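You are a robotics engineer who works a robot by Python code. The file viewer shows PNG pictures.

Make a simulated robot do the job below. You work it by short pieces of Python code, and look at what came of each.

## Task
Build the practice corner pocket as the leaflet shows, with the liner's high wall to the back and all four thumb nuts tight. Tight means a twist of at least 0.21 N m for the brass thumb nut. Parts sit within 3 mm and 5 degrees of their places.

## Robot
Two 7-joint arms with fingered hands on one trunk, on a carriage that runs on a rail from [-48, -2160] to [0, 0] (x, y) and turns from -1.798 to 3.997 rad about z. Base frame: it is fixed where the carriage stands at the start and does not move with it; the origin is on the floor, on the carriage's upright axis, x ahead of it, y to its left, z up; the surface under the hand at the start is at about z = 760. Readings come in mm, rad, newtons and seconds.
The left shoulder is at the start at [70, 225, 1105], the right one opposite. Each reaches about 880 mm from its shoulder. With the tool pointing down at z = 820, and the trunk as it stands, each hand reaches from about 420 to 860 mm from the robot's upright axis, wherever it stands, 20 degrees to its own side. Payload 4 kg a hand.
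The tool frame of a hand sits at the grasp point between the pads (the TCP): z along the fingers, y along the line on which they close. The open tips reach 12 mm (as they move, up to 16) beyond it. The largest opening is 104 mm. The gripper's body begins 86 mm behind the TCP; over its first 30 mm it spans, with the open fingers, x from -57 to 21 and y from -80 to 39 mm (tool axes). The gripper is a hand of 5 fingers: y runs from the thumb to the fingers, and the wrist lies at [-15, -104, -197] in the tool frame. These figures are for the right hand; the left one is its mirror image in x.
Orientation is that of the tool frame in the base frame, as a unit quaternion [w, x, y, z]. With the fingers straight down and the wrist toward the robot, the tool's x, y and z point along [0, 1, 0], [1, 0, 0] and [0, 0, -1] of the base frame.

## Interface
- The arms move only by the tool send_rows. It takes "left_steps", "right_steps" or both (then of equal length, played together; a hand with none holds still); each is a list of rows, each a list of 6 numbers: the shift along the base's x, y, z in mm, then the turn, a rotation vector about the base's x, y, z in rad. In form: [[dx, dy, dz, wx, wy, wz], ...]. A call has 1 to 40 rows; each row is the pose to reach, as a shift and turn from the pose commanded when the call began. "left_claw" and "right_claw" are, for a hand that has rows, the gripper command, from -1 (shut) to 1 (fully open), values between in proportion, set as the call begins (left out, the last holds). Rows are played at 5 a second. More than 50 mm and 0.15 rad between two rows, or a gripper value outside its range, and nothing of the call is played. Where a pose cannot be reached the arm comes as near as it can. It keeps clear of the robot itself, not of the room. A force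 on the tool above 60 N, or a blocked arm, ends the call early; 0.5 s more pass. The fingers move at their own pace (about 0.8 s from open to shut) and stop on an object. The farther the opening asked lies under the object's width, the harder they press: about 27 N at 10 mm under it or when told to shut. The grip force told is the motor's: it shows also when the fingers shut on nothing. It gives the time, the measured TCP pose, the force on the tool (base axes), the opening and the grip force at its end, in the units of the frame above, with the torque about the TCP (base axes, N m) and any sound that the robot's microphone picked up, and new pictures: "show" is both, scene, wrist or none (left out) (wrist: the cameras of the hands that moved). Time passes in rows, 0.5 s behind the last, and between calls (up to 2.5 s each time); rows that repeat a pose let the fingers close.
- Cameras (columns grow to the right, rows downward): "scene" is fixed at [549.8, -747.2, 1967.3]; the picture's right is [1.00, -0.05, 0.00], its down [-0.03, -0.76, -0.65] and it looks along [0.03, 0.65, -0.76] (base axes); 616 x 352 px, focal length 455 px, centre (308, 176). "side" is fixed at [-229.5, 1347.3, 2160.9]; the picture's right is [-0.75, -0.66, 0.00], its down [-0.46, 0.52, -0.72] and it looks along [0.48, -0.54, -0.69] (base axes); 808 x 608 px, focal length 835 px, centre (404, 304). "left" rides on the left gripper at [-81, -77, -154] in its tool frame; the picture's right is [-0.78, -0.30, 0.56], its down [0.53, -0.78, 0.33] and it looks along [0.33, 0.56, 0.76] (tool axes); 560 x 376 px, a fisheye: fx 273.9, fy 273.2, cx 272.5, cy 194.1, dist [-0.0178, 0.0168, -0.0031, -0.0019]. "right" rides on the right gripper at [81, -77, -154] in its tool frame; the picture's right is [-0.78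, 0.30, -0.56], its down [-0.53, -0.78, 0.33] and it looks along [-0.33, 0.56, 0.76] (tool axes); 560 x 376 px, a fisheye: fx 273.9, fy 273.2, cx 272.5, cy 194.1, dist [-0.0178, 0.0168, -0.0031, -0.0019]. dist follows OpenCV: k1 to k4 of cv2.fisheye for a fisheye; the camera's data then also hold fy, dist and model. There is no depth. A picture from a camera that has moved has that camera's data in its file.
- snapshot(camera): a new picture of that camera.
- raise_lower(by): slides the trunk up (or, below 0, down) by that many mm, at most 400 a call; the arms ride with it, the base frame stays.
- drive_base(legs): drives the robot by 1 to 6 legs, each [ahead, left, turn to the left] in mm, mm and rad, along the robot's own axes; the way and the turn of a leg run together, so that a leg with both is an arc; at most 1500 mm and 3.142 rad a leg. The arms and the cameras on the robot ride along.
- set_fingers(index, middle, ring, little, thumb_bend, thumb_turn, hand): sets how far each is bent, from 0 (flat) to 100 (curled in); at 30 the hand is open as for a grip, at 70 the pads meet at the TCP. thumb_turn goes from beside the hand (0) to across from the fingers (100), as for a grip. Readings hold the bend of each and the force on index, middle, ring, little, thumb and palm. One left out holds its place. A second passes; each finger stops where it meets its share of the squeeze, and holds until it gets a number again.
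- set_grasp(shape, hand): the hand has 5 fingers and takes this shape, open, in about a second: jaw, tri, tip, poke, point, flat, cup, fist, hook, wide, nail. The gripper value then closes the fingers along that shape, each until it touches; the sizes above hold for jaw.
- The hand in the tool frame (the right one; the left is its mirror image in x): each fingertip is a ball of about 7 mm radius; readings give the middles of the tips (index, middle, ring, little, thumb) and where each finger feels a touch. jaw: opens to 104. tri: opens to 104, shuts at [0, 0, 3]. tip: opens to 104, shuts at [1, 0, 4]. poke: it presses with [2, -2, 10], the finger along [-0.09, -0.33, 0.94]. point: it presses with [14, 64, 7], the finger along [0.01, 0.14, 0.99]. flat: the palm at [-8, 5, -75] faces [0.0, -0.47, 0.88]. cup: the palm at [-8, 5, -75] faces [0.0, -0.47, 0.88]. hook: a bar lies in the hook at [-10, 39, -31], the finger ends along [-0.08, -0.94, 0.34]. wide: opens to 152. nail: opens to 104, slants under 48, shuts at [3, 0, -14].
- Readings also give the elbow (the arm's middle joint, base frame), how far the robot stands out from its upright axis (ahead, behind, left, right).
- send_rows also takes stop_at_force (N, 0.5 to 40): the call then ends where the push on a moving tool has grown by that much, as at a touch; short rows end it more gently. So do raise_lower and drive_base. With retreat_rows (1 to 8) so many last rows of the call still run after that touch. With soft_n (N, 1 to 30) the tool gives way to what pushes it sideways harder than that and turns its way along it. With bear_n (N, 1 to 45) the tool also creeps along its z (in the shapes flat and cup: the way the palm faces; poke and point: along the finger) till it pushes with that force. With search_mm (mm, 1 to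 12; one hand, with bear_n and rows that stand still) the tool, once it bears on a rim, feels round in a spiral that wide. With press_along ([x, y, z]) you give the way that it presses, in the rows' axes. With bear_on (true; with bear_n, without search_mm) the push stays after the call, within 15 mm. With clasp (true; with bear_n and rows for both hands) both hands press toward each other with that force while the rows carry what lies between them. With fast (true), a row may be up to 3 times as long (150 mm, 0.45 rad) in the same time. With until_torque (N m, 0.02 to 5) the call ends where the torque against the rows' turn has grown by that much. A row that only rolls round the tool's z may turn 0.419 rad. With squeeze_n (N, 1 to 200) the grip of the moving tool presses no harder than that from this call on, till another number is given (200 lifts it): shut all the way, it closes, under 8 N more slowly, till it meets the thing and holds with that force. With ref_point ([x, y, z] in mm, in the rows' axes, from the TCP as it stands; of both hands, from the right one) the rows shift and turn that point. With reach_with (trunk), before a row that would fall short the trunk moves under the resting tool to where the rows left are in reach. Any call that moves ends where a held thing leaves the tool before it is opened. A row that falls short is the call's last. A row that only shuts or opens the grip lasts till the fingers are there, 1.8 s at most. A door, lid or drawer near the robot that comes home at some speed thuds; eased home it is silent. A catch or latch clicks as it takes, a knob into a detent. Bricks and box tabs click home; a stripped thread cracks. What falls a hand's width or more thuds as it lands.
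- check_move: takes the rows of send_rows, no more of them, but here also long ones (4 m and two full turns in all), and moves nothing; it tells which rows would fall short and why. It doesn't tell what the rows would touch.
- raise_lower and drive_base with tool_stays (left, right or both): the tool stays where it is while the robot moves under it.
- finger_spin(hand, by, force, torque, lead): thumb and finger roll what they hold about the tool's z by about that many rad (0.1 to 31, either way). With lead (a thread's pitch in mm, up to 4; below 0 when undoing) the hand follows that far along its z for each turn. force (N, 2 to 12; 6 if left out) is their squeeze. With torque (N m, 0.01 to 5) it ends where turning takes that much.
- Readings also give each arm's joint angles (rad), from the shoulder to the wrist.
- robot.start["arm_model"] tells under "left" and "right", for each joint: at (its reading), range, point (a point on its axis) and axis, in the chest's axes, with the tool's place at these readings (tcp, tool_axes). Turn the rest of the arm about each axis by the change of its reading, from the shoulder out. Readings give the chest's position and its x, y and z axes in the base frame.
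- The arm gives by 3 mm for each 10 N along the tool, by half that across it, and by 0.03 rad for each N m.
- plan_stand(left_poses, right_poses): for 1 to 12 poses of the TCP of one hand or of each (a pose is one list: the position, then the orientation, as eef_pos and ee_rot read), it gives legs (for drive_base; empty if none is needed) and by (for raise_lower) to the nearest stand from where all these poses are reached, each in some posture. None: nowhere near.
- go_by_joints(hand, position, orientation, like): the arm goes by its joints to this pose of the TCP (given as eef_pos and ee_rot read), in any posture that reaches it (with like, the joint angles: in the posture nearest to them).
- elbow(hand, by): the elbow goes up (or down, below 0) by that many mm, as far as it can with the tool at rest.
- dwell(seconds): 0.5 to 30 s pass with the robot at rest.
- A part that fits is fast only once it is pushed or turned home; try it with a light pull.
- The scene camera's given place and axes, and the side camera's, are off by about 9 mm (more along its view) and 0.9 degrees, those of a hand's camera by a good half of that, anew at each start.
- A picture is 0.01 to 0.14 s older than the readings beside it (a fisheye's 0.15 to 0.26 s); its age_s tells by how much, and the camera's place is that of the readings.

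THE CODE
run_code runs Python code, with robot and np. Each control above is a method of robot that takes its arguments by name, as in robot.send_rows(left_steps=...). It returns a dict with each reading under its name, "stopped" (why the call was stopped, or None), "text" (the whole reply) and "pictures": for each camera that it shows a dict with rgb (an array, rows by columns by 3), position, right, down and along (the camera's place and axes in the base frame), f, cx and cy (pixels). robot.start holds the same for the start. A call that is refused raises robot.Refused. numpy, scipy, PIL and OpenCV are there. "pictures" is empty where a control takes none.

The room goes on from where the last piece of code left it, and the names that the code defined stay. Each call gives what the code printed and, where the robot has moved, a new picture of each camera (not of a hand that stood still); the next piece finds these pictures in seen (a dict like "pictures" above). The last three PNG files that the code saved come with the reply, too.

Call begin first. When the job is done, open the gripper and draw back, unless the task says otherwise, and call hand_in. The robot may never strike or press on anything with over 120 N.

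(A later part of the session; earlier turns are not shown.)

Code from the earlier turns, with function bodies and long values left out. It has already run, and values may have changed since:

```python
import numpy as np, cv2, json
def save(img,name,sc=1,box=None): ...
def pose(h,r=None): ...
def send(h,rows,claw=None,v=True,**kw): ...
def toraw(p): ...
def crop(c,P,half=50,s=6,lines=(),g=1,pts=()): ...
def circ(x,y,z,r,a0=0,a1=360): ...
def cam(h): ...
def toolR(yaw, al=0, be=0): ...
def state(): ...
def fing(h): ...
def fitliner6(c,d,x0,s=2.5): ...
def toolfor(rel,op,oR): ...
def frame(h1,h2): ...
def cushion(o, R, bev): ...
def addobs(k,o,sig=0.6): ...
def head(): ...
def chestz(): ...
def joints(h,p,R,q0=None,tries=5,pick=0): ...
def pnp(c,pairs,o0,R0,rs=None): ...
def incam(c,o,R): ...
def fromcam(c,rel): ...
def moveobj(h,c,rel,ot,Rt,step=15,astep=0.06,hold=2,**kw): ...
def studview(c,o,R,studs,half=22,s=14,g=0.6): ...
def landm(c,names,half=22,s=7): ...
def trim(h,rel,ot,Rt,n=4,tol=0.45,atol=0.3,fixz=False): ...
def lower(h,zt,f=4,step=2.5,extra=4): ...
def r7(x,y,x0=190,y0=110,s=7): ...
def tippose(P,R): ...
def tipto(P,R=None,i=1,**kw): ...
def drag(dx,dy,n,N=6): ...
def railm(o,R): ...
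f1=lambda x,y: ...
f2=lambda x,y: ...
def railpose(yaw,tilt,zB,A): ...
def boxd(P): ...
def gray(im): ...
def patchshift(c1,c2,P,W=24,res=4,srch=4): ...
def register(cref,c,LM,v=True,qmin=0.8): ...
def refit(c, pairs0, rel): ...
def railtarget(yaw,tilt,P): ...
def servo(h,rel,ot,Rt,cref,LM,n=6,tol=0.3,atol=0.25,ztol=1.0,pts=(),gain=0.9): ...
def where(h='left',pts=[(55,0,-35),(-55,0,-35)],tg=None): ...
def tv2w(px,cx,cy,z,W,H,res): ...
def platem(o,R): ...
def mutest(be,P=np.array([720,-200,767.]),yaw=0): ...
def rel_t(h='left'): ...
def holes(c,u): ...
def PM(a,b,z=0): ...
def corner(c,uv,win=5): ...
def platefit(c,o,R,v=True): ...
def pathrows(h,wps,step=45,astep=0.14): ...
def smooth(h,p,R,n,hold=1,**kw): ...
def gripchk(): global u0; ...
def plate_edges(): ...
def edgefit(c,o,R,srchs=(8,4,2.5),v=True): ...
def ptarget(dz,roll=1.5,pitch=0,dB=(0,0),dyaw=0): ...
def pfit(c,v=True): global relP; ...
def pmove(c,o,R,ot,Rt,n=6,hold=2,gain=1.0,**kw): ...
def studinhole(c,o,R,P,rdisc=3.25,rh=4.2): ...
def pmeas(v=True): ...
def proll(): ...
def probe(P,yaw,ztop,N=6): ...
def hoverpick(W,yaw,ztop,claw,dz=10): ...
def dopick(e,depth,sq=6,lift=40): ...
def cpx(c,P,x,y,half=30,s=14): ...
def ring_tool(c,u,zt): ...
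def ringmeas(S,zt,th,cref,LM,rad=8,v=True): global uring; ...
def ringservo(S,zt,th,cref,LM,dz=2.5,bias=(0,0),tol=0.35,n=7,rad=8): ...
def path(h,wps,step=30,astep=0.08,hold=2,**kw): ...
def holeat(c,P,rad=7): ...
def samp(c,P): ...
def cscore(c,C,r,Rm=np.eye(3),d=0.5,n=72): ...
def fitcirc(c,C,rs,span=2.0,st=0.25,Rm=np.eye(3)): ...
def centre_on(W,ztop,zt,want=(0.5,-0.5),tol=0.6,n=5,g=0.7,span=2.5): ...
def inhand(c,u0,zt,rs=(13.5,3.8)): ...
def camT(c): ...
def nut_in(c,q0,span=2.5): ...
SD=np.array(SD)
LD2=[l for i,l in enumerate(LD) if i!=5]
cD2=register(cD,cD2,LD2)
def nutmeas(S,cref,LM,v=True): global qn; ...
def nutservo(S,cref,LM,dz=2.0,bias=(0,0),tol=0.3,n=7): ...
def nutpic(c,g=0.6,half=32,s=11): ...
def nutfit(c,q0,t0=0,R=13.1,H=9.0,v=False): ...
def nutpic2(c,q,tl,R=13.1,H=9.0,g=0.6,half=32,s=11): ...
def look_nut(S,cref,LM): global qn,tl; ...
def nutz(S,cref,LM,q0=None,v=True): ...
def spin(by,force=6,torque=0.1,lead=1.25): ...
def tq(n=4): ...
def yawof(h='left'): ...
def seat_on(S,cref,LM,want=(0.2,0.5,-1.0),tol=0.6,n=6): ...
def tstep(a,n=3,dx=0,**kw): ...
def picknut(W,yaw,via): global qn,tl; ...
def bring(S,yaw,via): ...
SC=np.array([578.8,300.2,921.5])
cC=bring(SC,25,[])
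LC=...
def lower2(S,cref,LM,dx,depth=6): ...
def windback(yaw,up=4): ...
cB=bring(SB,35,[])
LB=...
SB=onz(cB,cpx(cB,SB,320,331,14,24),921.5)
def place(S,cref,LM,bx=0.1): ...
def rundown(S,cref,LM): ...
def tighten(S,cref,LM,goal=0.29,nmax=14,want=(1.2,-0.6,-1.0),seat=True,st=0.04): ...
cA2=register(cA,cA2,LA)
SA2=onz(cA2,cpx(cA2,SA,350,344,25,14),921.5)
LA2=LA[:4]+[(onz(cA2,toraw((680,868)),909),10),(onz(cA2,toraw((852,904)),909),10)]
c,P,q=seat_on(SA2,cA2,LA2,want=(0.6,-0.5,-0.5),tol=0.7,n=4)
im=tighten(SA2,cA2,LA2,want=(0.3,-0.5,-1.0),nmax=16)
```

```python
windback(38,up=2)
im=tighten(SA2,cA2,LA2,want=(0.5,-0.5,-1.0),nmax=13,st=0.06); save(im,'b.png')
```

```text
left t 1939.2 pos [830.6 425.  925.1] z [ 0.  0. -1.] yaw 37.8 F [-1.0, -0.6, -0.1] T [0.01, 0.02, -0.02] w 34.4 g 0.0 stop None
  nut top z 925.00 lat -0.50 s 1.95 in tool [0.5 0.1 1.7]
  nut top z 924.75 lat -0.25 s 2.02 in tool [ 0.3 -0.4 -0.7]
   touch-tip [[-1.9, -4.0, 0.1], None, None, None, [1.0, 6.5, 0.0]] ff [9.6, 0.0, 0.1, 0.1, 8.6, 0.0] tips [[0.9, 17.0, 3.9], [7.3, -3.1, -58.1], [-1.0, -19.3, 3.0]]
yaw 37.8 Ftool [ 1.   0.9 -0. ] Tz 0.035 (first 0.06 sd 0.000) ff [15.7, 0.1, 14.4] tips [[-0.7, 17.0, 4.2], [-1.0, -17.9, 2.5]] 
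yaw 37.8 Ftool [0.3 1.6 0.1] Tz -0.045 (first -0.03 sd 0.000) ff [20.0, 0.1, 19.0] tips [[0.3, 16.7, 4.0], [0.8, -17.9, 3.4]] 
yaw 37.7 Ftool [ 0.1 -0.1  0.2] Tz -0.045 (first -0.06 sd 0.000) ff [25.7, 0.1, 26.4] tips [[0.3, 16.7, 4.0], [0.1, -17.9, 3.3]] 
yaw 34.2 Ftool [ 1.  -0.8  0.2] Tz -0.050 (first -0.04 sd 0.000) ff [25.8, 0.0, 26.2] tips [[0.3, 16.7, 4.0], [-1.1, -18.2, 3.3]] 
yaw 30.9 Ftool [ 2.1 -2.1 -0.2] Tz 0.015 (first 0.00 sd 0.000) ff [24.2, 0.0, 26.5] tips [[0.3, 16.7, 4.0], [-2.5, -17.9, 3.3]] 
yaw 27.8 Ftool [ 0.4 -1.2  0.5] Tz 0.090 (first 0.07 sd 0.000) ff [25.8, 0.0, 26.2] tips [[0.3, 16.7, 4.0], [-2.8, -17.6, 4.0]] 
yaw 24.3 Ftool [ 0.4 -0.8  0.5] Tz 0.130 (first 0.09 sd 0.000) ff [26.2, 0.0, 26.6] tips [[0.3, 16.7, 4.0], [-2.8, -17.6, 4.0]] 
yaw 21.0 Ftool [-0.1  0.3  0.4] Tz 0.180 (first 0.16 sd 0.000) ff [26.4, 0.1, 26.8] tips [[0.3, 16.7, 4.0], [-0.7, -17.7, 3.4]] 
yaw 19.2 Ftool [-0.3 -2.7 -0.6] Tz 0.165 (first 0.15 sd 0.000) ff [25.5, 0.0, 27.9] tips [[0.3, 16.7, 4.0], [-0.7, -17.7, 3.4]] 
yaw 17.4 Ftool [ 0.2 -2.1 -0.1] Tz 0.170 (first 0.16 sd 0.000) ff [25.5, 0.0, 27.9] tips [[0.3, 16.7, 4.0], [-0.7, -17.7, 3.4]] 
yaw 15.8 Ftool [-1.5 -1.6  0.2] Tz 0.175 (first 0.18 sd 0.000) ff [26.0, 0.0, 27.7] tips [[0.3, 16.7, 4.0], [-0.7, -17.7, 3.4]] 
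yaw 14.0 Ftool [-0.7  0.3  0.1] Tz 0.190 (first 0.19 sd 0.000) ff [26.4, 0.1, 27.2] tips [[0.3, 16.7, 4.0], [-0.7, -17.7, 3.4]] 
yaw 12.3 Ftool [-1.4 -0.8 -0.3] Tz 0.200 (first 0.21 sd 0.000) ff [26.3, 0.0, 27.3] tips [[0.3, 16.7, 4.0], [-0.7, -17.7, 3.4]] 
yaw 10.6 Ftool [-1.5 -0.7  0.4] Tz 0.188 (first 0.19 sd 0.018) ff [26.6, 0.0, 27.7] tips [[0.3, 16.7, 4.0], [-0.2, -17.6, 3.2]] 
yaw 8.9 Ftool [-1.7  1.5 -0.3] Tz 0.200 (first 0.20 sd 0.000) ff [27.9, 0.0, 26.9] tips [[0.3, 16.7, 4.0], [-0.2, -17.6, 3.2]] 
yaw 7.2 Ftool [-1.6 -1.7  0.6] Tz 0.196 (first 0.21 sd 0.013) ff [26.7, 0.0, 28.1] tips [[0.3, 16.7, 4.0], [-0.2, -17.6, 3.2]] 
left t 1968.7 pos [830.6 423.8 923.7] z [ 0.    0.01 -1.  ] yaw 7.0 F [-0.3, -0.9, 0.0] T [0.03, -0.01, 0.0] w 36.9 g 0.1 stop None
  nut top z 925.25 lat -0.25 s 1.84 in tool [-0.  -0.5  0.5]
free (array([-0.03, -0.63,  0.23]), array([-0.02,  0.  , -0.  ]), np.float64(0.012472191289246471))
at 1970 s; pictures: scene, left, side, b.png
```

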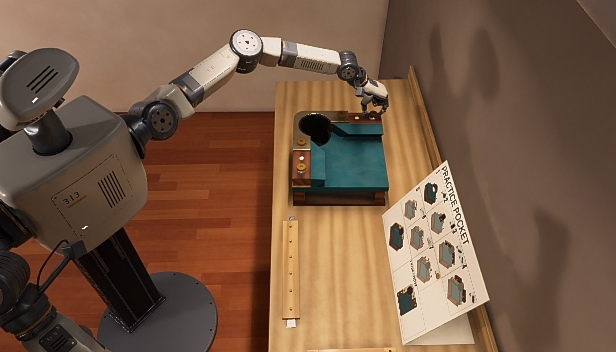

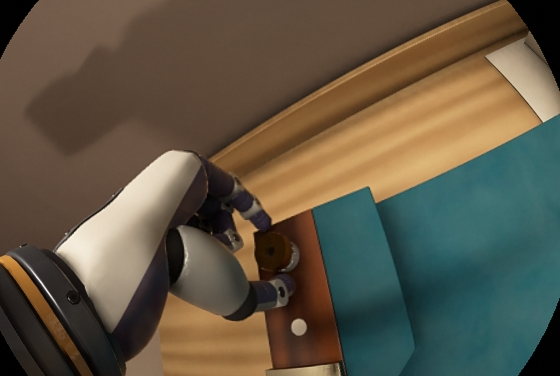

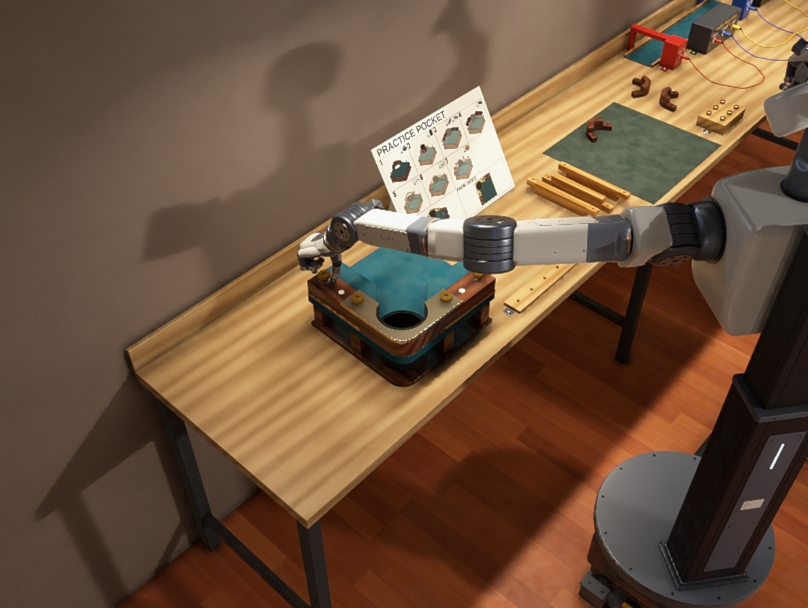

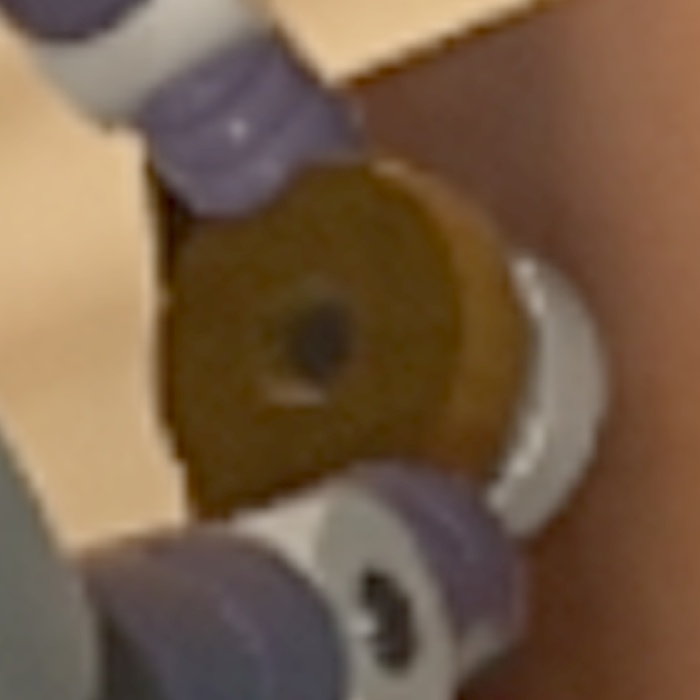

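```python
windback(38,up=1)
im=tighten(SA2,cA2,LA2,want=(0.5,-0.5,-1.0),nmax=14,st=0.06); save(im,'b.png')
```

```text
left t 1973.9 pos [831.2 423.9 923.6] z [ 0. -0. -1.] yaw 37.9 F [0.4, 1.1, 0.2] T [0.06, -0.03, 0.0] w 34.6 g 0.1 stop None
  nut top z 924.75 lat 0.00 s 1.98 in tool [ 0.8 -0.6  0.4]
  nut top z 924.75 lat -0.25 s 2.05 in tool [ 0.5 -0.6 -0.7]
   touch-tip [[1.3, -4.5, 0.7], None, None, None, [-0.1, 4.1, 0.1]] ff [4.4, 0.0, 0.0, 0.0, 4.5, 0.0] tips [[-0.2, 17.4, 3.4], [8.2, -3.0, -56.2], [0.1, -19.4, 2.4]]
yaw 37.8 Ftool [-0.9  0.  -0.8] Tz -0.035 (first -0.01 sd 0.000) ff [7.4, 0.0, 7.1] tips [[-0.2, 17.4, 3.4], [0.1, -19.4, 2.4]] 
yaw 37.6 Ftool [-1.   0.1 -1.5] Tz -0.035 (first -0.02 sd 0.000) ff [18.5, 0.1, 18.9] tips [[0.5, 17.6, 3.7], [1.4, -19.5, 2.4]] 
yaw 37.5 Ftool [-2.1 -0.8 -0. ] Tz -0.170 (first -0.17 sd 0.000) ff [27.1, 0.0, 26.5] tips [[0.5, 17.6, 3.7], [1.7, -18.9, 2.6]] 
yaw 34.2 Ftool [-1.4 -1.  -0.2] Tz -0.105 (first -0.11 sd 0.000) ff [25.0, 0.0, 25.8] tips [[-1.0, 15.8, 3.7], [0.4, -19.4, 3.1]] 
yaw 30.9 Ftool [-0.2 -1.5 -0.1] Tz -0.060 (first -0.06 sd 0.000) ff [24.0, 0.0, 24.8] tips [[-1.0, 15.8, 3.7], [-1.7, -19.1, 2.3]] 
yaw 27.5 Ftool [ 1.9 -1.4  0.5] Tz -0.035 (first -0.03 sd 0.000) ff [24.4, 0.1, 26.0] tips [[-0.8, 16.4, 4.2], [-1.8, -18.1, 3.5]] 
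yaw 24.4 Ftool [ 0.1 -2.   1.5] Tz 0.045 (first 0.05 sd 0.000) ff [23.5, 0.0, 24.9] tips [[-0.2, 16.9, 3.3], [-1.8, -18.1, 3.5]] 
yaw 20.7 Ftool [-0.8 -1.4 -0.1] Tz 0.100 (first 0.10 sd 0.000) ff [23.2, 0.0, 24.6] tips [[-0.2, 16.9, 3.3], [-1.8, -18.1, 3.5]] 
yaw 17.7 Ftool [-0.3 -1.7 -0.1] Tz 0.175 (first 0.17 sd 0.000) ff [23.6, 0.1, 24.9] tips [[-0.2, 16.9, 3.3], [-1.8, -18.1, 3.5]] 
yaw 15.7 Ftool [-1.3 -2.3 -0.1] Tz 0.170 (first 0.15 sd 0.000) ff [23.9, 0.0, 25.7] tips [[-0.2, 16.9, 3.3], [-1.2, -17.4, 3.6]] 
yaw 14.0 Ftool [-0.6 -1.   0.1] Tz 0.225 (first 0.23 sd 0.000) ff [24.6, 0.1, 25.7] tips [[-0.2, 16.9, 3.3], [-1.2, -17.4, 3.6]] 
yaw 12.5 Ftool [-1.5 -1.5  1.9] Tz 0.214 (first 0.21 sd 0.025) ff [25.0, 0.1, 26.4] tips [[-0.2, 16.9, 3.3], [1.1, -17.7, 1.9]] 
yaw 10.7 Ftool [-0.5 -0.4  0.4] Tz 0.210 (first 0.21 sd 0.025) ff [25.5, 0.0, 26.4] tips [[-0.2, 16.9, 3.3], [1.1, -17.7, 1.9]] 
yaw 9.0 Ftool [-0.2 -1.7  0.1] Tz 0.186 (first 0.19 sd 0.017) ff [24.6, 0.0, 26.1] tips [[-0.2, 16.9, 3.3], [0.2, -18.0, 2.0]] 
yaw 7.4 Ftool [ 0.4 -1.4 -0.6] Tz 0.225 (first 0.20 sd 0.000) ff [24.8, 0.0, 26.1] tips [[-0.2, 16.9, 3.3], [0.4, -17.7, 3.6]] 
yaw 5.6 Ftool [ 1.2 -0.4  1. ] Tz 0.224 (first 0.24 sd 0.023) ff [25.3, 0.1, 25.6] tips [[-0.2, 16.9, 3.3], [-1.6, -18.1, 3.4]] 
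yaw 3.8 Ftool [ 0.1 -3.5  1.3] Tz 0.260 (first 0.24 sd 0.032) ff [23.7, 0.0, 27.3] tips [[-0.2, 16.9, 3.3], [-0.2, -17.7, 2.6]] 
left t 2007.5 pos [831.3 424.7 923.4] z [ 0.   -0.01 -1.  ] yaw 3.6 F [0.5, 0.5, 0.8] T [0.03, 0.01, 0.02] w 39.0 g 0.0 stop None
  nut top z 925.75 lat -0.50 s 1.57 in tool [-0.4 -0.6 -0.5]
free (array([ 0.2, -0. ,  0.1]), array([-0.01,  0.  ,  0.01]), np.float64(0.016996731711975948))
at 2009 s; pictures: scene, left, side, b.png
```

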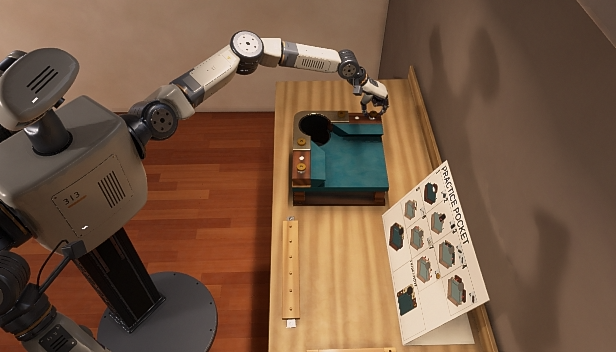

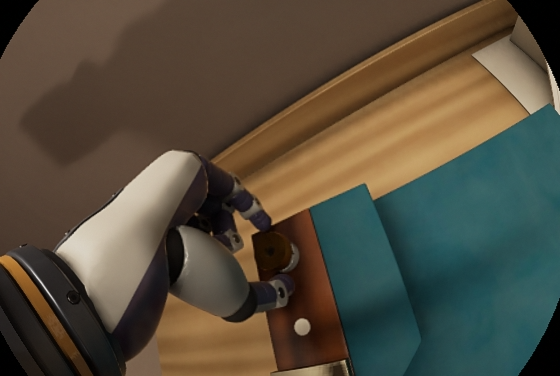

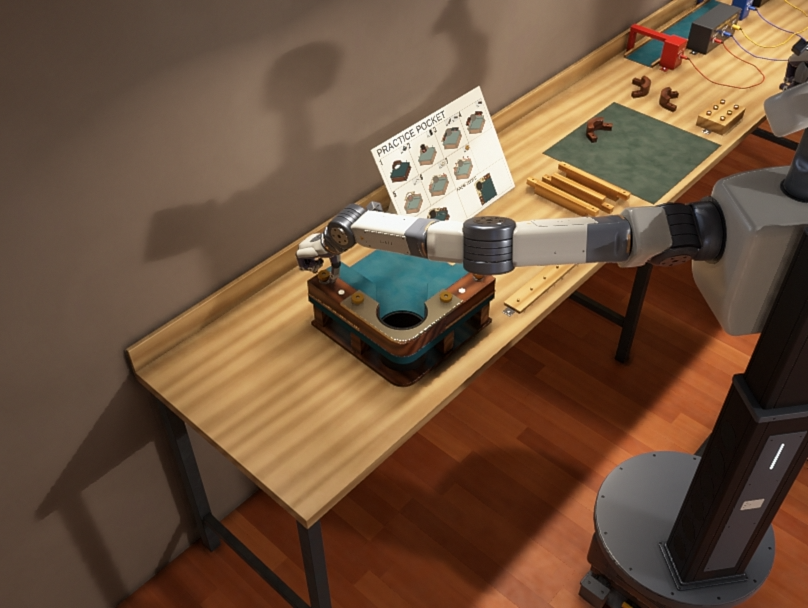

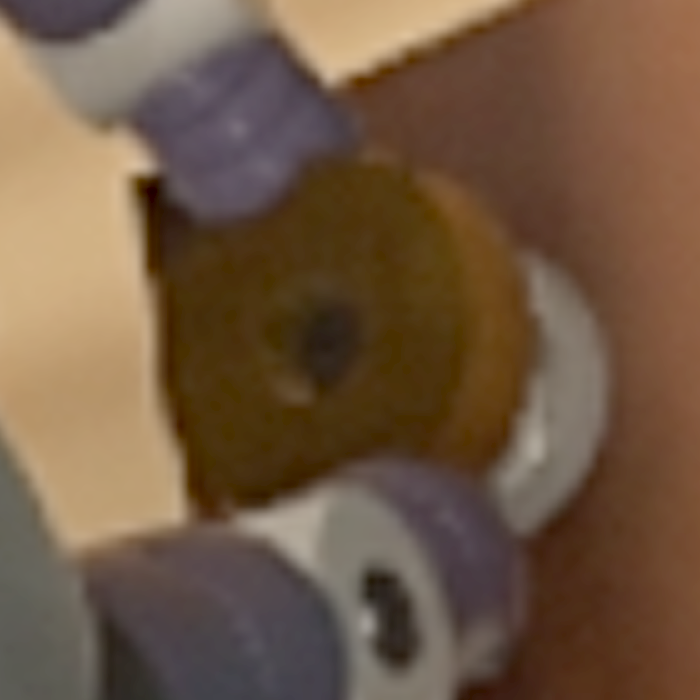

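```python
def tighten(S,cref,LM,goal=0.29,nmax=14,want=(0.8,-0.6,-1.0),seat=True,st=0.05):
    if seat: c,P,q=seat_on(S,cref,LM,want=want,tol=0.5)
    send('left',[[0,0,0,0,0,0]]*7,claw=-1,squeeze_n=10,v=False); rel_t()
    F,T=tstep(0.04,n=1)
    for sq in(16,21,200):
        F,T=tstep(0.04 if T<0.06 else 0.01,claw=-1,squeeze_n=sq,n=1)
        if abs(F[0])>5: break
    Tm=T; hist=[]
    for k in range(nmax):
        if abs(F[0])>5.5: print('side force'); break
        F,T=tstep(st if T<0.15 else 0.03,n=1 if T<0.2 else 4); hist.append(T)
        if (T>goal and len(hist)>1 and hist[-2]>0.24) or T>0.33 or T<Tm-0.08: break
        Tm=max(T,Tm)
    c=cam('left'); im=crop(camT(c),np.array([0.3,0.1,5.5]),35,10,g=0.6)
    send('left',[[0,0,0,0,0,0]]*4,claw=-0.3); c,P,q=nutz(S,cref,LM); print('free',tq(3))
    return im
windback(42,up=1)
im=tighten(SA2,cA2,LA2,want=(0.5,-0.5,-1.0),nmax=16); save(im,'b.png')
```

```text
left t 2013.4 pos [829.  424.9 923.6] z [-0. -0. -1.] yaw 42.0 F [0.8, 0.6, -0.5] T [0.01, 0.01, -0.01] w 35.1 g 0.0 stop None
  nut top z 924.75 lat -0.25 s 2.01 in tool [-0.1 -0.3  0. ]
  nut top z 925.00 lat -0.50 s 2.03 in tool [ 0.4 -0.9 -0.9]
   touch-tip [[-1.9, -6.0, -0.8], None, None, None, [1.5, 5.4, 0.1]] ff [9.0, 0.0, 0.0, 0.0, 8.4, 0.1] tips [[0.2, 17.7, 4.8], [7.9, -2.9, -57.7], [0.1, -20.2, 2.7]]
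yaw 39.8 Ftool [-0.3  0.5  0. ] Tz 0.070 (first 0.08 sd 0.000) ff [10.1, 0.0, 9.5] tips [[0.2, 17.7, 4.8], [-1.3, -19.5, 2.3]] 
yaw 39.2 Ftool [1.4 0.6 0.8] Tz 0.100 (first 0.09 sd 0.000) ff [16.1, 0.0, 15.2] tips [[0.2, 17.7, 4.8], [-1.5, -19.5, 3.6]] 
yaw 38.9 Ftool [ 0.4 -0.6  0. ] Tz 0.165 (first 0.15 sd 0.000) ff [20.4, 0.0, 20.9] tips [[-0.8, 17.2, 3.8], [-1.5, -19.5, 3.6]] 
yaw 37.9 Ftool [-0.1 -0.7  0.3] Tz 0.195 (first 0.21 sd 0.000) ff [24.6, 0.0, 25.1] tips [[0.0, 15.4, 3.7], [-1.5, -19.5, 3.6]] 
yaw 36.8 Ftool [0.9 0.4 0.2] Tz 0.220 (first 0.25 sd 0.000) ff [25.4, 0.0, 25.2] tips [[0.0, 15.4, 3.7], [-2.1, -20.2, 2.3]] 
yaw 34.8 Ftool [ 1.2 -1.3 -0.2] Tz 0.236 (first 0.24 sd 0.015) ff [25.8, 0.0, 27.5] tips [[0.0, 15.4, 3.7], [-0.9, -19.3, 2.0]] 
yaw 33.3 Ftool [-0.8 -1.2 -0. ] Tz 0.248 (first 0.24 sd 0.016) ff [26.6, 0.0, 28.0] tips [[0.0, 15.4, 3.7], [1.0, -19.3, 3.1]] 
yaw 31.6 Ftool [-2.2 -2.6 -0.2] Tz 0.262 (first 0.26 sd 0.004) ff [25.4, 0.0, 28.1] tips [[0.0, 15.4, 3.7], [-0.7, -19.4, 3.4]] 
yaw 29.6 Ftool [-2.2 -2.   0.3] Tz 0.272 (first 0.29 sd 0.023) ff [25.6, 0.0, 27.9] tips [[0.0, 15.4, 3.7], [-0.7, -19.4, 3.4]] 
yaw 28.1 Ftool [-1.1 -0.7 -0.2] Tz 0.272 (first 0.29 sd 0.018) ff [26.8, 0.0, 27.5] tips [[0.0, 15.4, 3.7], [-0.7, -19.4, 3.4]] 
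yaw 26.4 Ftool [ 0.6 -1.6 -0.3] Tz 0.264 (first 0.23 sd 0.013) ff [26.4, 0.1, 28.1] tips [[-1.7, 17.6, 3.6], [-1.2, -17.4, 1.3]] 
yaw 24.7 Ftool [ 0.5 -3.4 -0.2] Tz 0.282 (first 0.26 sd 0.016) ff [25.7, 0.0, 28.3] tips [[-1.2, 15.6, 3.9], [-1.6, -18.9, 2.8]] 
yaw 23.1 Ftool [-0.3 -1.  -0.3] Tz 0.300 (first 0.33 sd 0.008) ff [26.5, 0.0, 27.7] tips [[-0.6, 18.1, 4.6], [-0.5, -18.4, 2.4]] 
left t 2046.0 pos [830.9 423.7 922.4] z [ 0.  0. -1.] yaw 22.6 F [0.9, -0.6, 0.0] T [-0.02, 0.01, 0.01] w 36.9 g 0.0 stop None
  nut top z 924.75 lat 0.50 s 1.93 in tool [-0.2 -1.5 -1.5]
free (array([ 0.3 ,  0.77, -0.3 ]), array([0.01, 0.  , 0.  ]), np.float64(0.021602468994692866))
at 2048 s; pictures: scene, left, side, b.png
```

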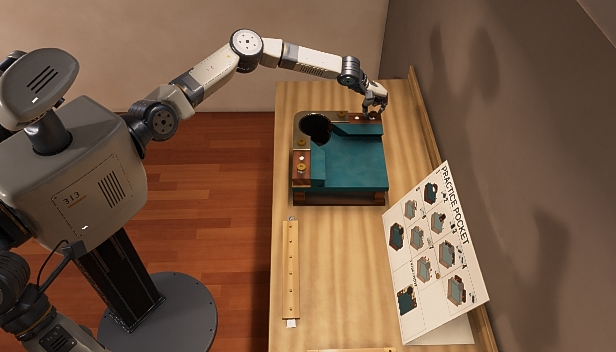

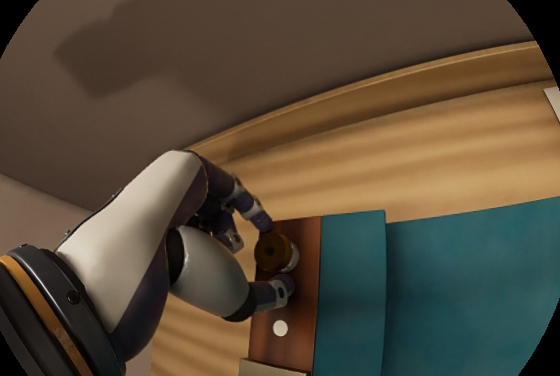

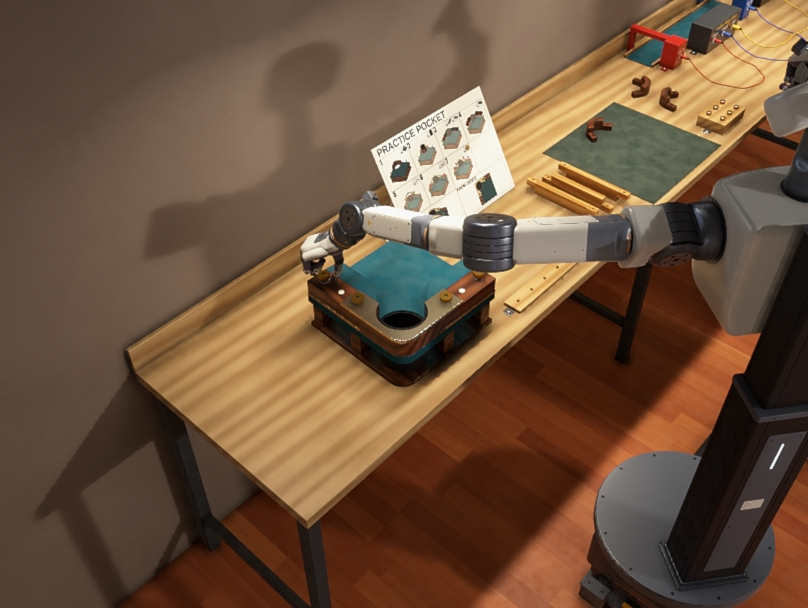

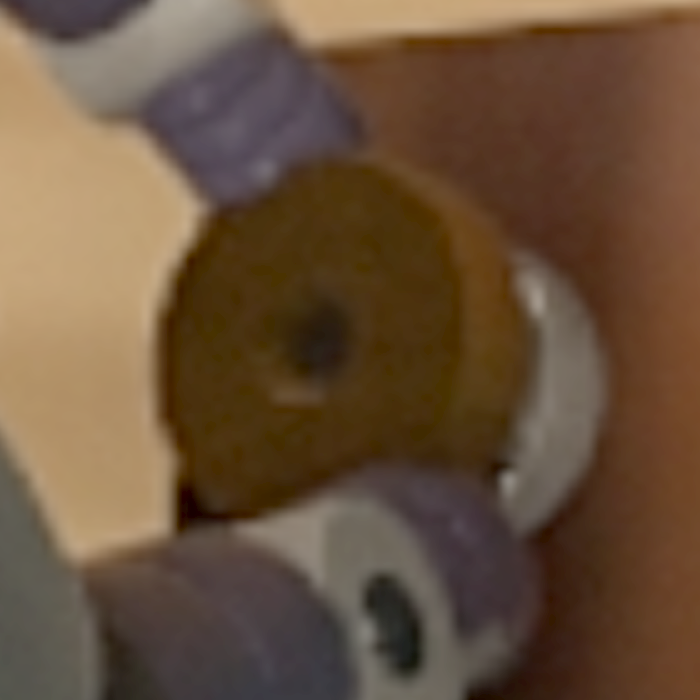

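```python
def hop(S,yaw):
    p,R=pose('left'); send('left',[[0,0,0,0,0,0]]*2,claw=-0.2,v=False)
    path('left',[(p+[0,0,15],R),(np.r_[p[:2],965],R),(np.r_[S[:2],965],toolR(yaw)),(np.r_[S[:2],946],toolR(yaw))],step=18,astep=0.08,hold=4)
    send('left',[[0,0,0,0,0,0]]*3,claw=-0.28,v=False)
hop(SB,45)
im=tighten(SB,cB,LB,goal=0.27,want=(0.8,-0.5,-0.8),nmax=14); save(im,'b.png')
```

```text
left t 2051.6 pos [721.2 428.6 946.4] z [-0. -0. -1.] yaw 44.7 F [0.8, -0.6, -0.7] T [0.01, -0.02, -0.01] w 40.0 g 0.1 stop None
  nut top z 923.75 lat -0.25 s 1.59 in tool [ 0.3  0.  22.3]
  nut top z 923.75 lat 0.00 s 1.60 in tool [ 0.6 -0.6  0.8]
  nut top z 923.50 lat 1.00 s 1.57 in tool [ 1.8 -1.4  0.6]
  nut top z 923.75 lat 0.50 s 1.59 in tool [ 0.1 -0.7 -1. ]
  nut top z 924.00 lat 0.00 s 1.62 in tool [ 0.4 -0.1 -1.5]
  nut top z 923.75 lat 0.50 s 1.65 in tool [0.7 0.  0.1]
   touch-tip [[-1.1, -3.5, -0.9], None, None, None, [1.8, 5.0, 0.0]] ff [10.0, 0.0, 0.1, 0.0, 8.1, 0.0] tips [[0.4, 16.8, 4.3], [7.5, -2.8, -58.4], [-0.9, -18.6, 3.0]]
yaw 42.9 Ftool [ 1.5  1.6 -0. ] Tz 0.100 (first 0.11 sd 0.000) ff [10.6, 0.0, 8.6] tips [[0.7, 18.7, 4.3], [-1.4, -18.7, 2.4]] 
yaw 42.1 Ftool [ 2.2  0.4 -0.3] Tz 0.140 (first 0.15 sd 0.000) ff [15.6, 0.1, 14.4] tips [[-0.1, 16.5, 4.6], [-1.1, -17.9, 3.2]] 
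yaw 41.0 Ftool [-7.   2.9 -0.2] Tz -0.080 (first -0.10 sd 0.000) ff [21.9, 0.0, 16.9] tips [[0.3, 15.5, 4.1], [2.3, -17.3, 2.2]] 
side force
left t 2067.0 pos [724.7 422.5 923.2] z [ 0.   -0.01 -1.  ] yaw 40.7 F [1.3, -0.3, 0.3] T [-0.02, 0.03, -0.02] w 37.1 g 0.0 stop None
  nut top z 924.25 lat 0.00 s 1.56 in tool [ 7.6  1.3 -0.5]
free (array([-0.07,  0.4 ,  0.6 ]), array([-0.02,  0.01,  0.  ]), np.float64(0.018856180831641266))
at 2069 s; pictures: scene, left, side, b.png
```

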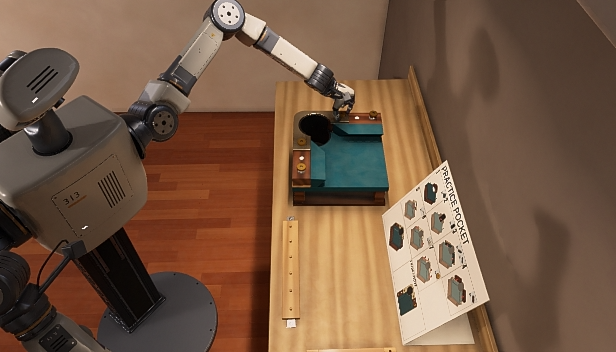

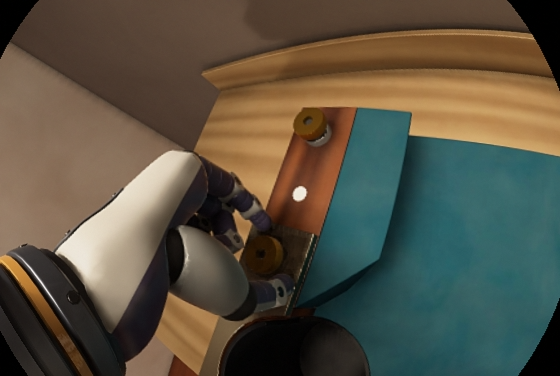

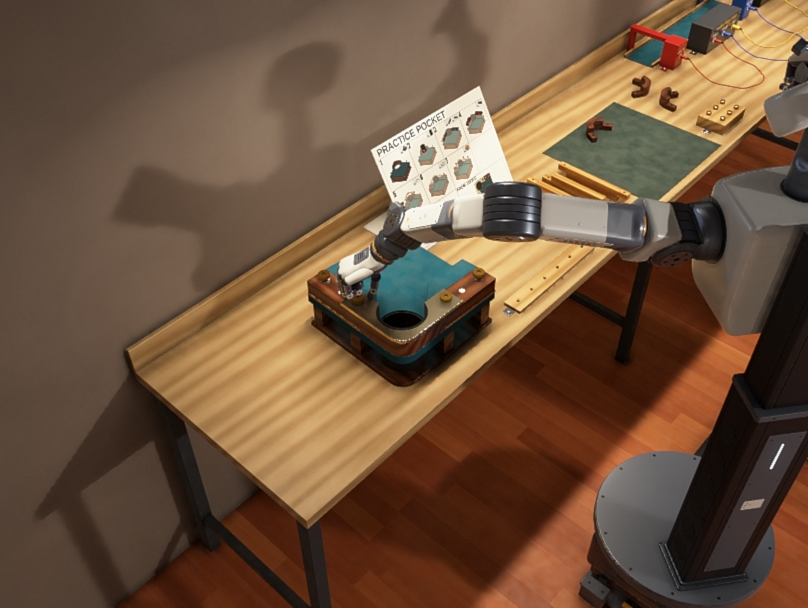

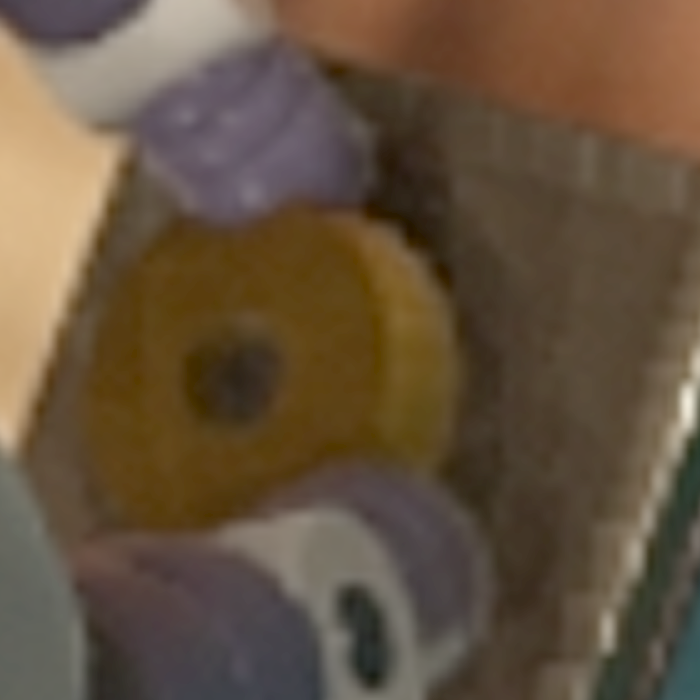

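```python
state()
windback(35,up=1)
im=tighten(SB,cB,LB,goal=0.27,want=(0.7,-0.5,-0.8),nmax=14); save(im,'b.png'); state()
```

```text
base [-2.1, 0.7, -0.703] deg -40.3 chest [0.3, 0.2, 1189.8] stop None
   left [724.7, 422.5, 923.2] q [0.37, 1.993, -1.14, 1.532, 1.262, -0.648, 1.496] elb [375.9, 395.1, 1306.2]
   right [220.2, -482.6, 1201.1] q [2.33, 1.028, -1.765, 2.075, -1.564, 1.461, -2.108] elb [-160.7, -524.1, 1319.7]
left t 2071.4 pos [723.1 428.1 924.6] z [ 0. -0. -1.] yaw 35.4 F [-1.3, -0.4, 0.9] T [0.02, -0.02, -0.01] w 35.3 g 0.1 stop None
  nut top z 924.00 lat -0.50 s 1.60 in tool [0.9 0.  0.7]
  nut top z 923.75 lat -0.25 s 1.62 in tool [ 1.3 -0.  -0.1]
  nut top z 923.75 lat -0.25 s 1.58 in tool [ 0.3 -0.6 -0. ]
   touch-tip [[-0.6, -4.4, 1.3], None, None, None, [0.3, 6.2, -0.6]] ff [9.0, 0.0, 0.0, 0.0, 9.3, 0.0] tips [[0.7, 18.0, 3.5], [9.3, -2.4, -58.6], [-0.6, -20.4, 3.3]]
yaw 33.2 Ftool [ 0.1 -0.9  0.4] Tz 0.030 (first 0.04 sd 0.000) ff [8.4, 0.1, 9.4] tips [[-0.7, 17.7, 3.3], [-0.6, -20.4, 3.3]] 
yaw 30.7 Ftool [-0.4 -0.  -1.3] Tz 0.005 (first 0.01 sd 0.000) ff [12.0, 0.1, 13.0] tips [[-1.0, 17.1, 4.2], [-0.6, -20.4, 3.3]] 
yaw 28.5 Ftool [ 1.  -0.7 -0.1] Tz 0.020 (first 0.02 sd 0.000) ff [17.3, 0.0, 18.8] tips [[-2.9, 16.0, 3.7], [0.0, -19.2, 3.0]] 
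yaw 26.1 Ftool [-0.9 -0.1  0.5] Tz -0.090 (first -0.09 sd 0.000) ff [26.2, 0.1, 26.0] tips [[-1.8, 16.3, 3.5], [-0.7, -17.9, 3.4]] 
yaw 23.1 Ftool [-1.8 -1.1  0.5] Tz -0.060 (first -0.06 sd 0.000) ff [25.1, 0.0, 26.0] tips [[-1.8, 16.3, 3.5], [-1.9, -19.0, 3.0]] 
yaw 20.5 Ftool [ 0.4 -2.6 -1.7] Tz 0.005 (first 0.01 sd 0.000) ff [24.0, 0.1, 26.5] tips [[0.0, 15.4, 3.5], [-1.6, -19.0, 2.9]] 
yaw 17.8 Ftool [-0.3 -0.7 -1.4] Tz 0.060 (first 0.06 sd 0.000) ff [24.8, 0.0, 25.2] tips [[0.0, 15.4, 3.5], [-2.4, -18.1, 3.8]] 
yaw 15.1 Ftool [-0.1 -0.1 -1.8] Tz 0.140 (first 0.13 sd 0.000) ff [25.1, 0.0, 25.7] tips [[0.0, 15.4, 3.5], [-0.4, -18.0, 3.0]] 
yaw 12.3 Ftool [-0.5 -2.  -1.6] Tz 0.195 (first 0.19 sd 0.000) ff [24.9, 0.1, 27.3] tips [[0.0, 15.4, 3.5], [-0.4, -18.0, 3.0]] 
yaw 10.7 Ftool [-2.5 -1.8 -1.6] Tz 0.190 (first 0.20 sd 0.000) ff [25.6, 0.0, 26.8] tips [[0.0, 15.4, 3.5], [-0.4, -18.0, 3.0]] 
yaw 8.6 Ftool [-0.5 -2.3 -0.3] Tz 0.220 (first 0.24 sd 0.000) ff [24.7, 0.1, 27.2] tips [[0.0, 15.4, 3.5], [-0.4, -18.0, 3.0]] 
yaw 7.2 Ftool [-0.4 -0.7 -1.5] Tz 0.254 (first 0.24 sd 0.013) ff [26.2, 0.0, 26.9] tips [[0.0, 15.4, 3.5], [0.0, -18.1, 3.4]] 
yaw 5.6 Ftool [-0.5  1.1 -1.8] Tz 0.286 (first 0.32 sd 0.015) ff [26.9, 0.0, 26.2] tips [[0.0, 15.4, 3.5], [0.0, -18.1, 3.4]] 
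left t 2097.7 pos [720.8 430.1 922. ] z [-0. -0. -1.] yaw 4.9 F [0.0, -1.2, 0.5] T [-0.02, -0.02, -0.03] w 36.9 g 0.1 stop None
  nut top z 924.00 lat 0.00 s 1.73 in tool [1.7 0.9 0.5]
free (array([-0.2 ,  0.13,  0.27]), array([-0.02, -0.  , -0.01]), np.float64(0.008164965809277261))
base [-2.1, 0.7, -0.703] deg -40.3 chest [1.1, -0.5, 1190.5] stop None
   left [720.9, 430.0, 922.0] q [0.728, 2.002, -1.438, 1.433, 1.89, -0.367, 0.232] elb [339.9, 424.4, 1285.5]
   right [222.0, -482.6, 1200.4] q [2.33, 1.028, -1.765, 2.075, -1.564, 1.461, -2.108] elb [-160.7, -524.1, 1319.7]
at 2099 s; pictures: scene, left, side, b.png
```

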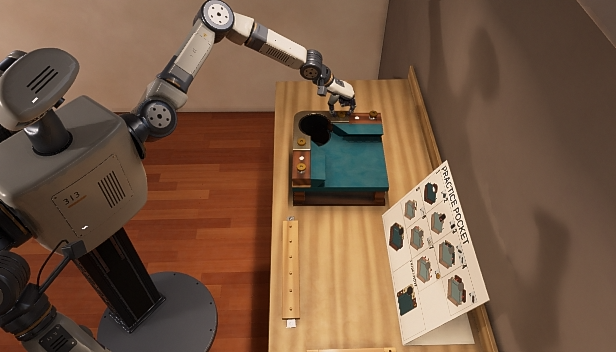

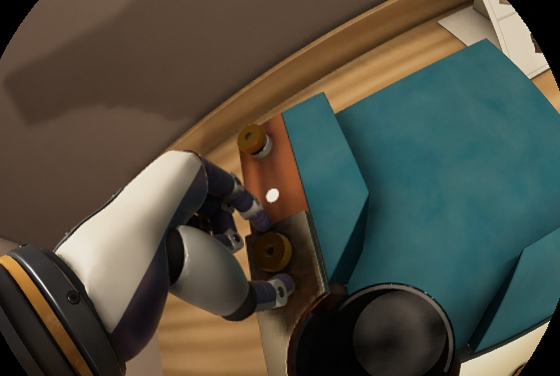

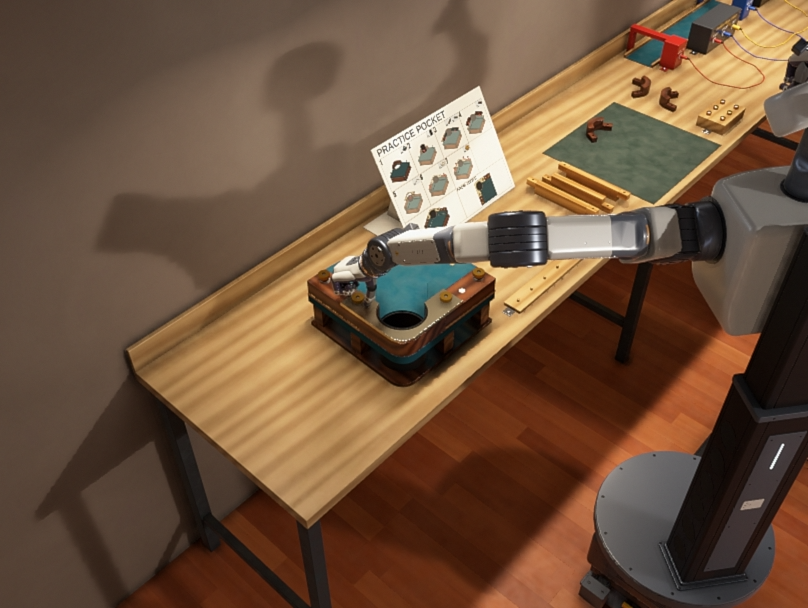

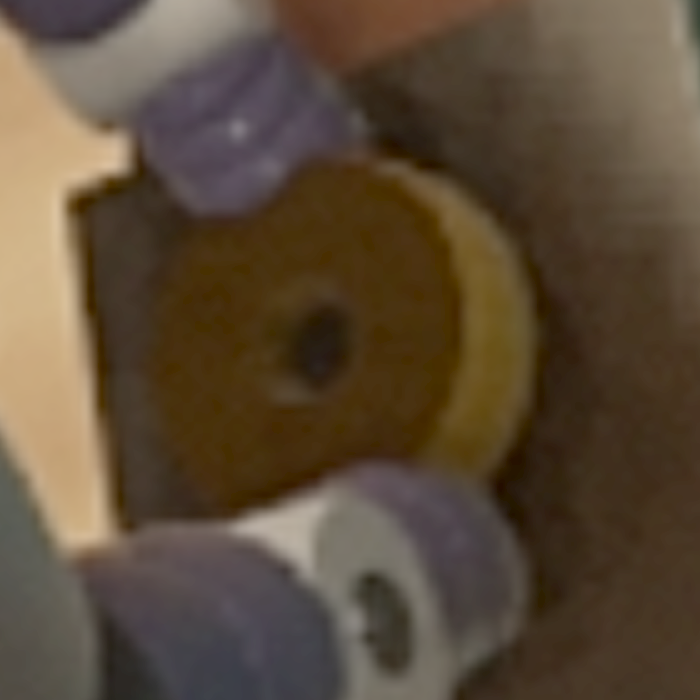

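```python
hop(SC,35)
im=tighten(SC,cC,LC,goal=0.27,want=(1.2,-0.5,-1.0),nmax=14); save(im,'b.png')
```

```text
left t 2104.0 pos [578.5 302.8 947.2] z [ 0.  0. -1.] yaw 35.0 F [0.6, -0.1, -0.8] T [0.04, 0.04, -0.01] w 40.7 g 0.0 stop None
  nut top z 922.50 lat -0.25 s 2.43 in tool [ 1.4 -0.3 25.8]
  nut top z 923.75 lat 0.00 s 1.92 in tool [ 1.7 -0.1 -1.2]
  nut top z 923.25 lat 0.00 s 1.85 in tool [ 1.  -0.2 -0.7]
   touch-tip [[0.8, -3.8, 0.8], None, None, None, [-0.6, 5.4, -0.3]] ff [10.0, 0.0, 0.0, 0.0, 8.4, 0.0] tips [[-0.4, 17.4, 3.7], [8.0, -2.9, -57.5], [0.1, -20.2, 3.6]]
yaw 32.9 Ftool [ 1.2 -0.6 -0.4] Tz -0.010 (first -0.04 sd 0.000) ff [8.3, 0.1, 9.6] tips [[-0.4, 15.9, 4.2], [-1.6, -19.4, 3.0]] 
yaw 30.5 Ftool [ 2.4 -1.8  0. ] Tz 0.050 (first 0.05 sd 0.000) ff [12.5, 0.0, 14.8] tips [[-3.3, 15.8, 4.2], [-0.5, -18.7, 3.2]] 
yaw 28.4 Ftool [ 2.8 -1.6 -0.1] Tz 0.055 (first 0.05 sd 0.000) ff [18.0, 0.0, 19.6] tips [[-3.3, 15.8, 4.2], [-1.9, -19.1, 3.6]] 
yaw 25.8 Ftool [ 1.1 -1.9 -1.3] Tz -0.030 (first -0.02 sd 0.000) ff [25.1, 0.0, 26.9] tips [[0.2, 16.3, 4.9], [-1.9, -19.1, 3.6]] 
yaw 23.0 Ftool [ 2.  -3.2 -1.6] Tz -0.020 (first -0.05 sd 0.000) ff [24.9, 0.0, 27.2] tips [[-0.6, 15.9, 4.0], [-4.0, -18.9, 2.5]] 
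yaw 20.5 Ftool [ 2.3 -2.6 -1.9] Tz 0.120 (first 0.10 sd 0.000) ff [25.4, 0.0, 27.2] tips [[-0.1, 15.4, 4.1], [-2.5, -18.1, 3.3]] 
yaw 18.0 Ftool [ 1.9 -2.1 -0.4] Tz 0.135 (first 0.15 sd 0.000) ff [24.5, 0.1, 26.6] tips [[-0.1, 15.4, 4.1], [-2.5, -18.1, 3.3]] 
yaw 15.0 Ftool [ 0.2 -2.7  0.1] Tz 0.210 (first 0.20 sd 0.000) ff [25.0, 0.0, 27.6] tips [[-0.2, 16.1, 4.4], [-2.5, -18.1, 3.3]] 
yaw 13.2 Ftool [-2.1 -0.9 -2.1] Tz 0.258 (first 0.22 sd 0.018) ff [27.4, 0.0, 28.0] tips [[0.7, 16.4, 4.1], [-1.8, -18.0, 2.4]] 
yaw 11.8 Ftool [-0.6 -0.9  0.3] Tz 0.350 (first 0.34 sd 0.019) ff [27.8, 0.0, 27.5] tips [[0.7, 16.4, 4.1], [-0.9, -18.9, 2.1]] 
left t 2127.9 pos [579.5 298.5 920.4] z [ 0.  0. -1.] yaw 11.0 F [-1.9, -0.5, 0.8] T [0.0, 0.05, -0.01] w 32.2 g 0.1 stop None
  nut top z 922.75 lat -0.25 s 1.71 in tool [ 2.3 -1.  -0.3]
free (array([-0.87, -0.2 ,  1.4 ]), array([-0.02,  0.01, -0.01]), np.float64(0.023570226039551584))
at 2129 s; pictures: scene, left, side, b.png
```

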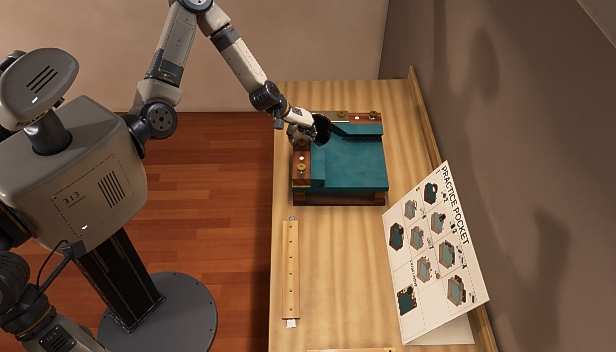

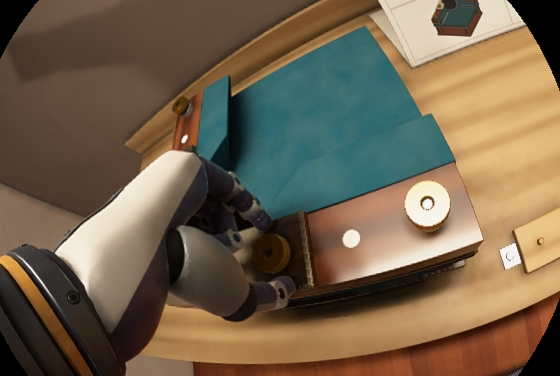

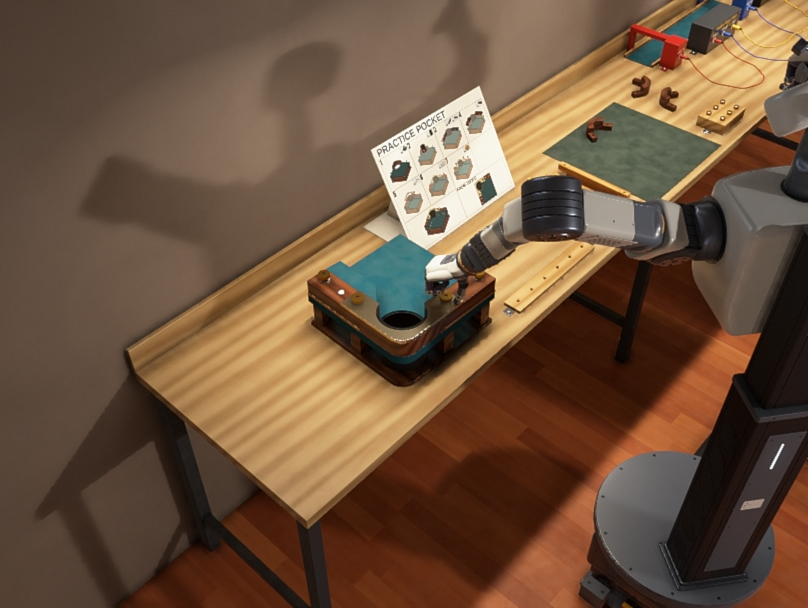

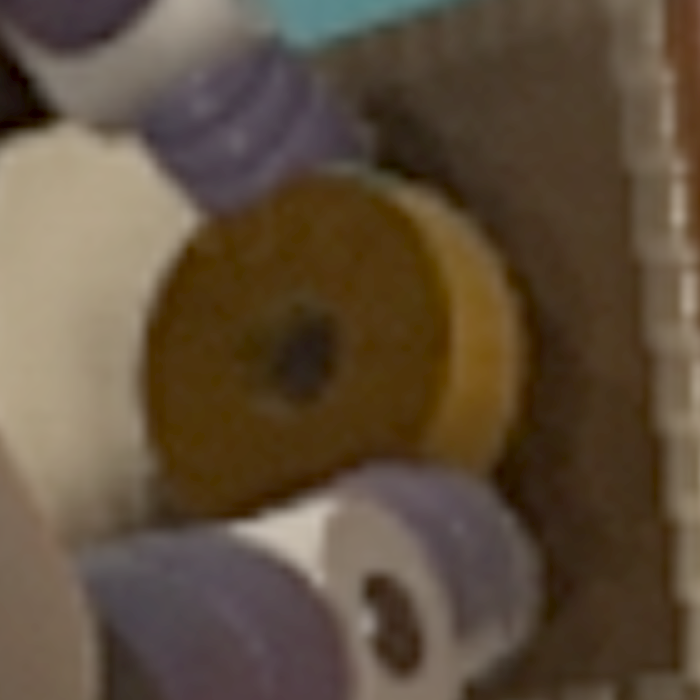

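```python
send('left',[[0,0,2,0,0,0],[0,0,4,0,0,0]],v=False)
hop(SD,32)
im=tighten(SD,cD2,LD2,goal=0.27,want=(1.3,-0.5,-1.0),nmax=14); save(im,'b.png')
```

```text
left t 2134.4 pos [573.1 192.3 945.8] z [ 0.    0.01 -1.  ] yaw 31.8 F [0.3, -0.4, -0.9] T [0.0, -0.01, 0.03] w 40.5 g 0.1 stop None
  nut top z 924.25 lat -0.25 s 2.12 in tool [-0.6 -2.  21.3]
  nut top z 924.00 lat 0.00 s 2.10 in tool [ 1.4 -1.1  0.4]
  nut top z 924.25 lat -0.25 s 2.25 in tool [ 2.3 -0.3 -0.8]
  nut top z 924.00 lat -0.25 s 2.18 in tool [ 2.1 -0.3 -0.5]
  nut top z 924.00 lat -0.25 s 2.13 in tool [ 0.6 -0.3 -0.6]
  nut top z 924.00 lat -0.25 s 2.13 in tool [ 1.3 -1.  -0.6]
   touch-tip [[-0.7, -4.3, 1.2], None, None, None, [-1.1, 6.2, 0.1]] ff [3.7, 0.0, 0.0, 0.1, 3.9, 0.1] tips [[0.6, 17.3, 3.4], [7.8, -2.7, -56.1], [0.5, -20.1, 2.7]]
yaw 29.6 Ftool [-1.3 -0.9  0.1] Tz 0.035 (first 0.05 sd 0.000) ff [3.3, 0.1, 4.3] tips [[-0.1, 17.7, 4.0], [0.5, -20.1, 2.7]] 
yaw 27.5 Ftool [-0.3 -1.1  0.2] Tz 0.010 (first 0.01 sd 0.000) ff [6.1, 0.0, 7.0] tips [[-0.1, 17.7, 4.0], [-1.3, -18.7, 3.0]] 
yaw 24.9 Ftool [-5.3 -0.2 -0.2] Tz 0.015 (first 0.09 sd 0.000) ff [21.0, 0.0, 16.2] tips [[-7.5, 12.0, 4.2], [2.5, -17.1, 2.3]] 
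yaw 21.3 Ftool [-11.6  -0.8   0.2] Tz -0.175 (first -0.12 sd 0.000) ff [26.9, 0.0, 17.9] tips [[-2.7, 13.4, 3.5], [1.1, -17.2, 2.7]] 
left t 2150.8 pos [573.5 185.8 924.6] z [ 0. -0. -1.] yaw 21.3 F [-0.4, 0.0, -0.1] T [0.02, 0.0, -0.02] w 37.6 g 0.1 stop None
  nut top z 924.50 lat 0.50 s 2.07 in tool [ 5.7  0.1 -1.1]
free (array([-0.1 , -0.13, -0.03]), array([ 0.02, -0.01,  0.  ]), np.float64(0.012472191289246471))
at 2152 s; pictures: scene, left, side, b.png
```

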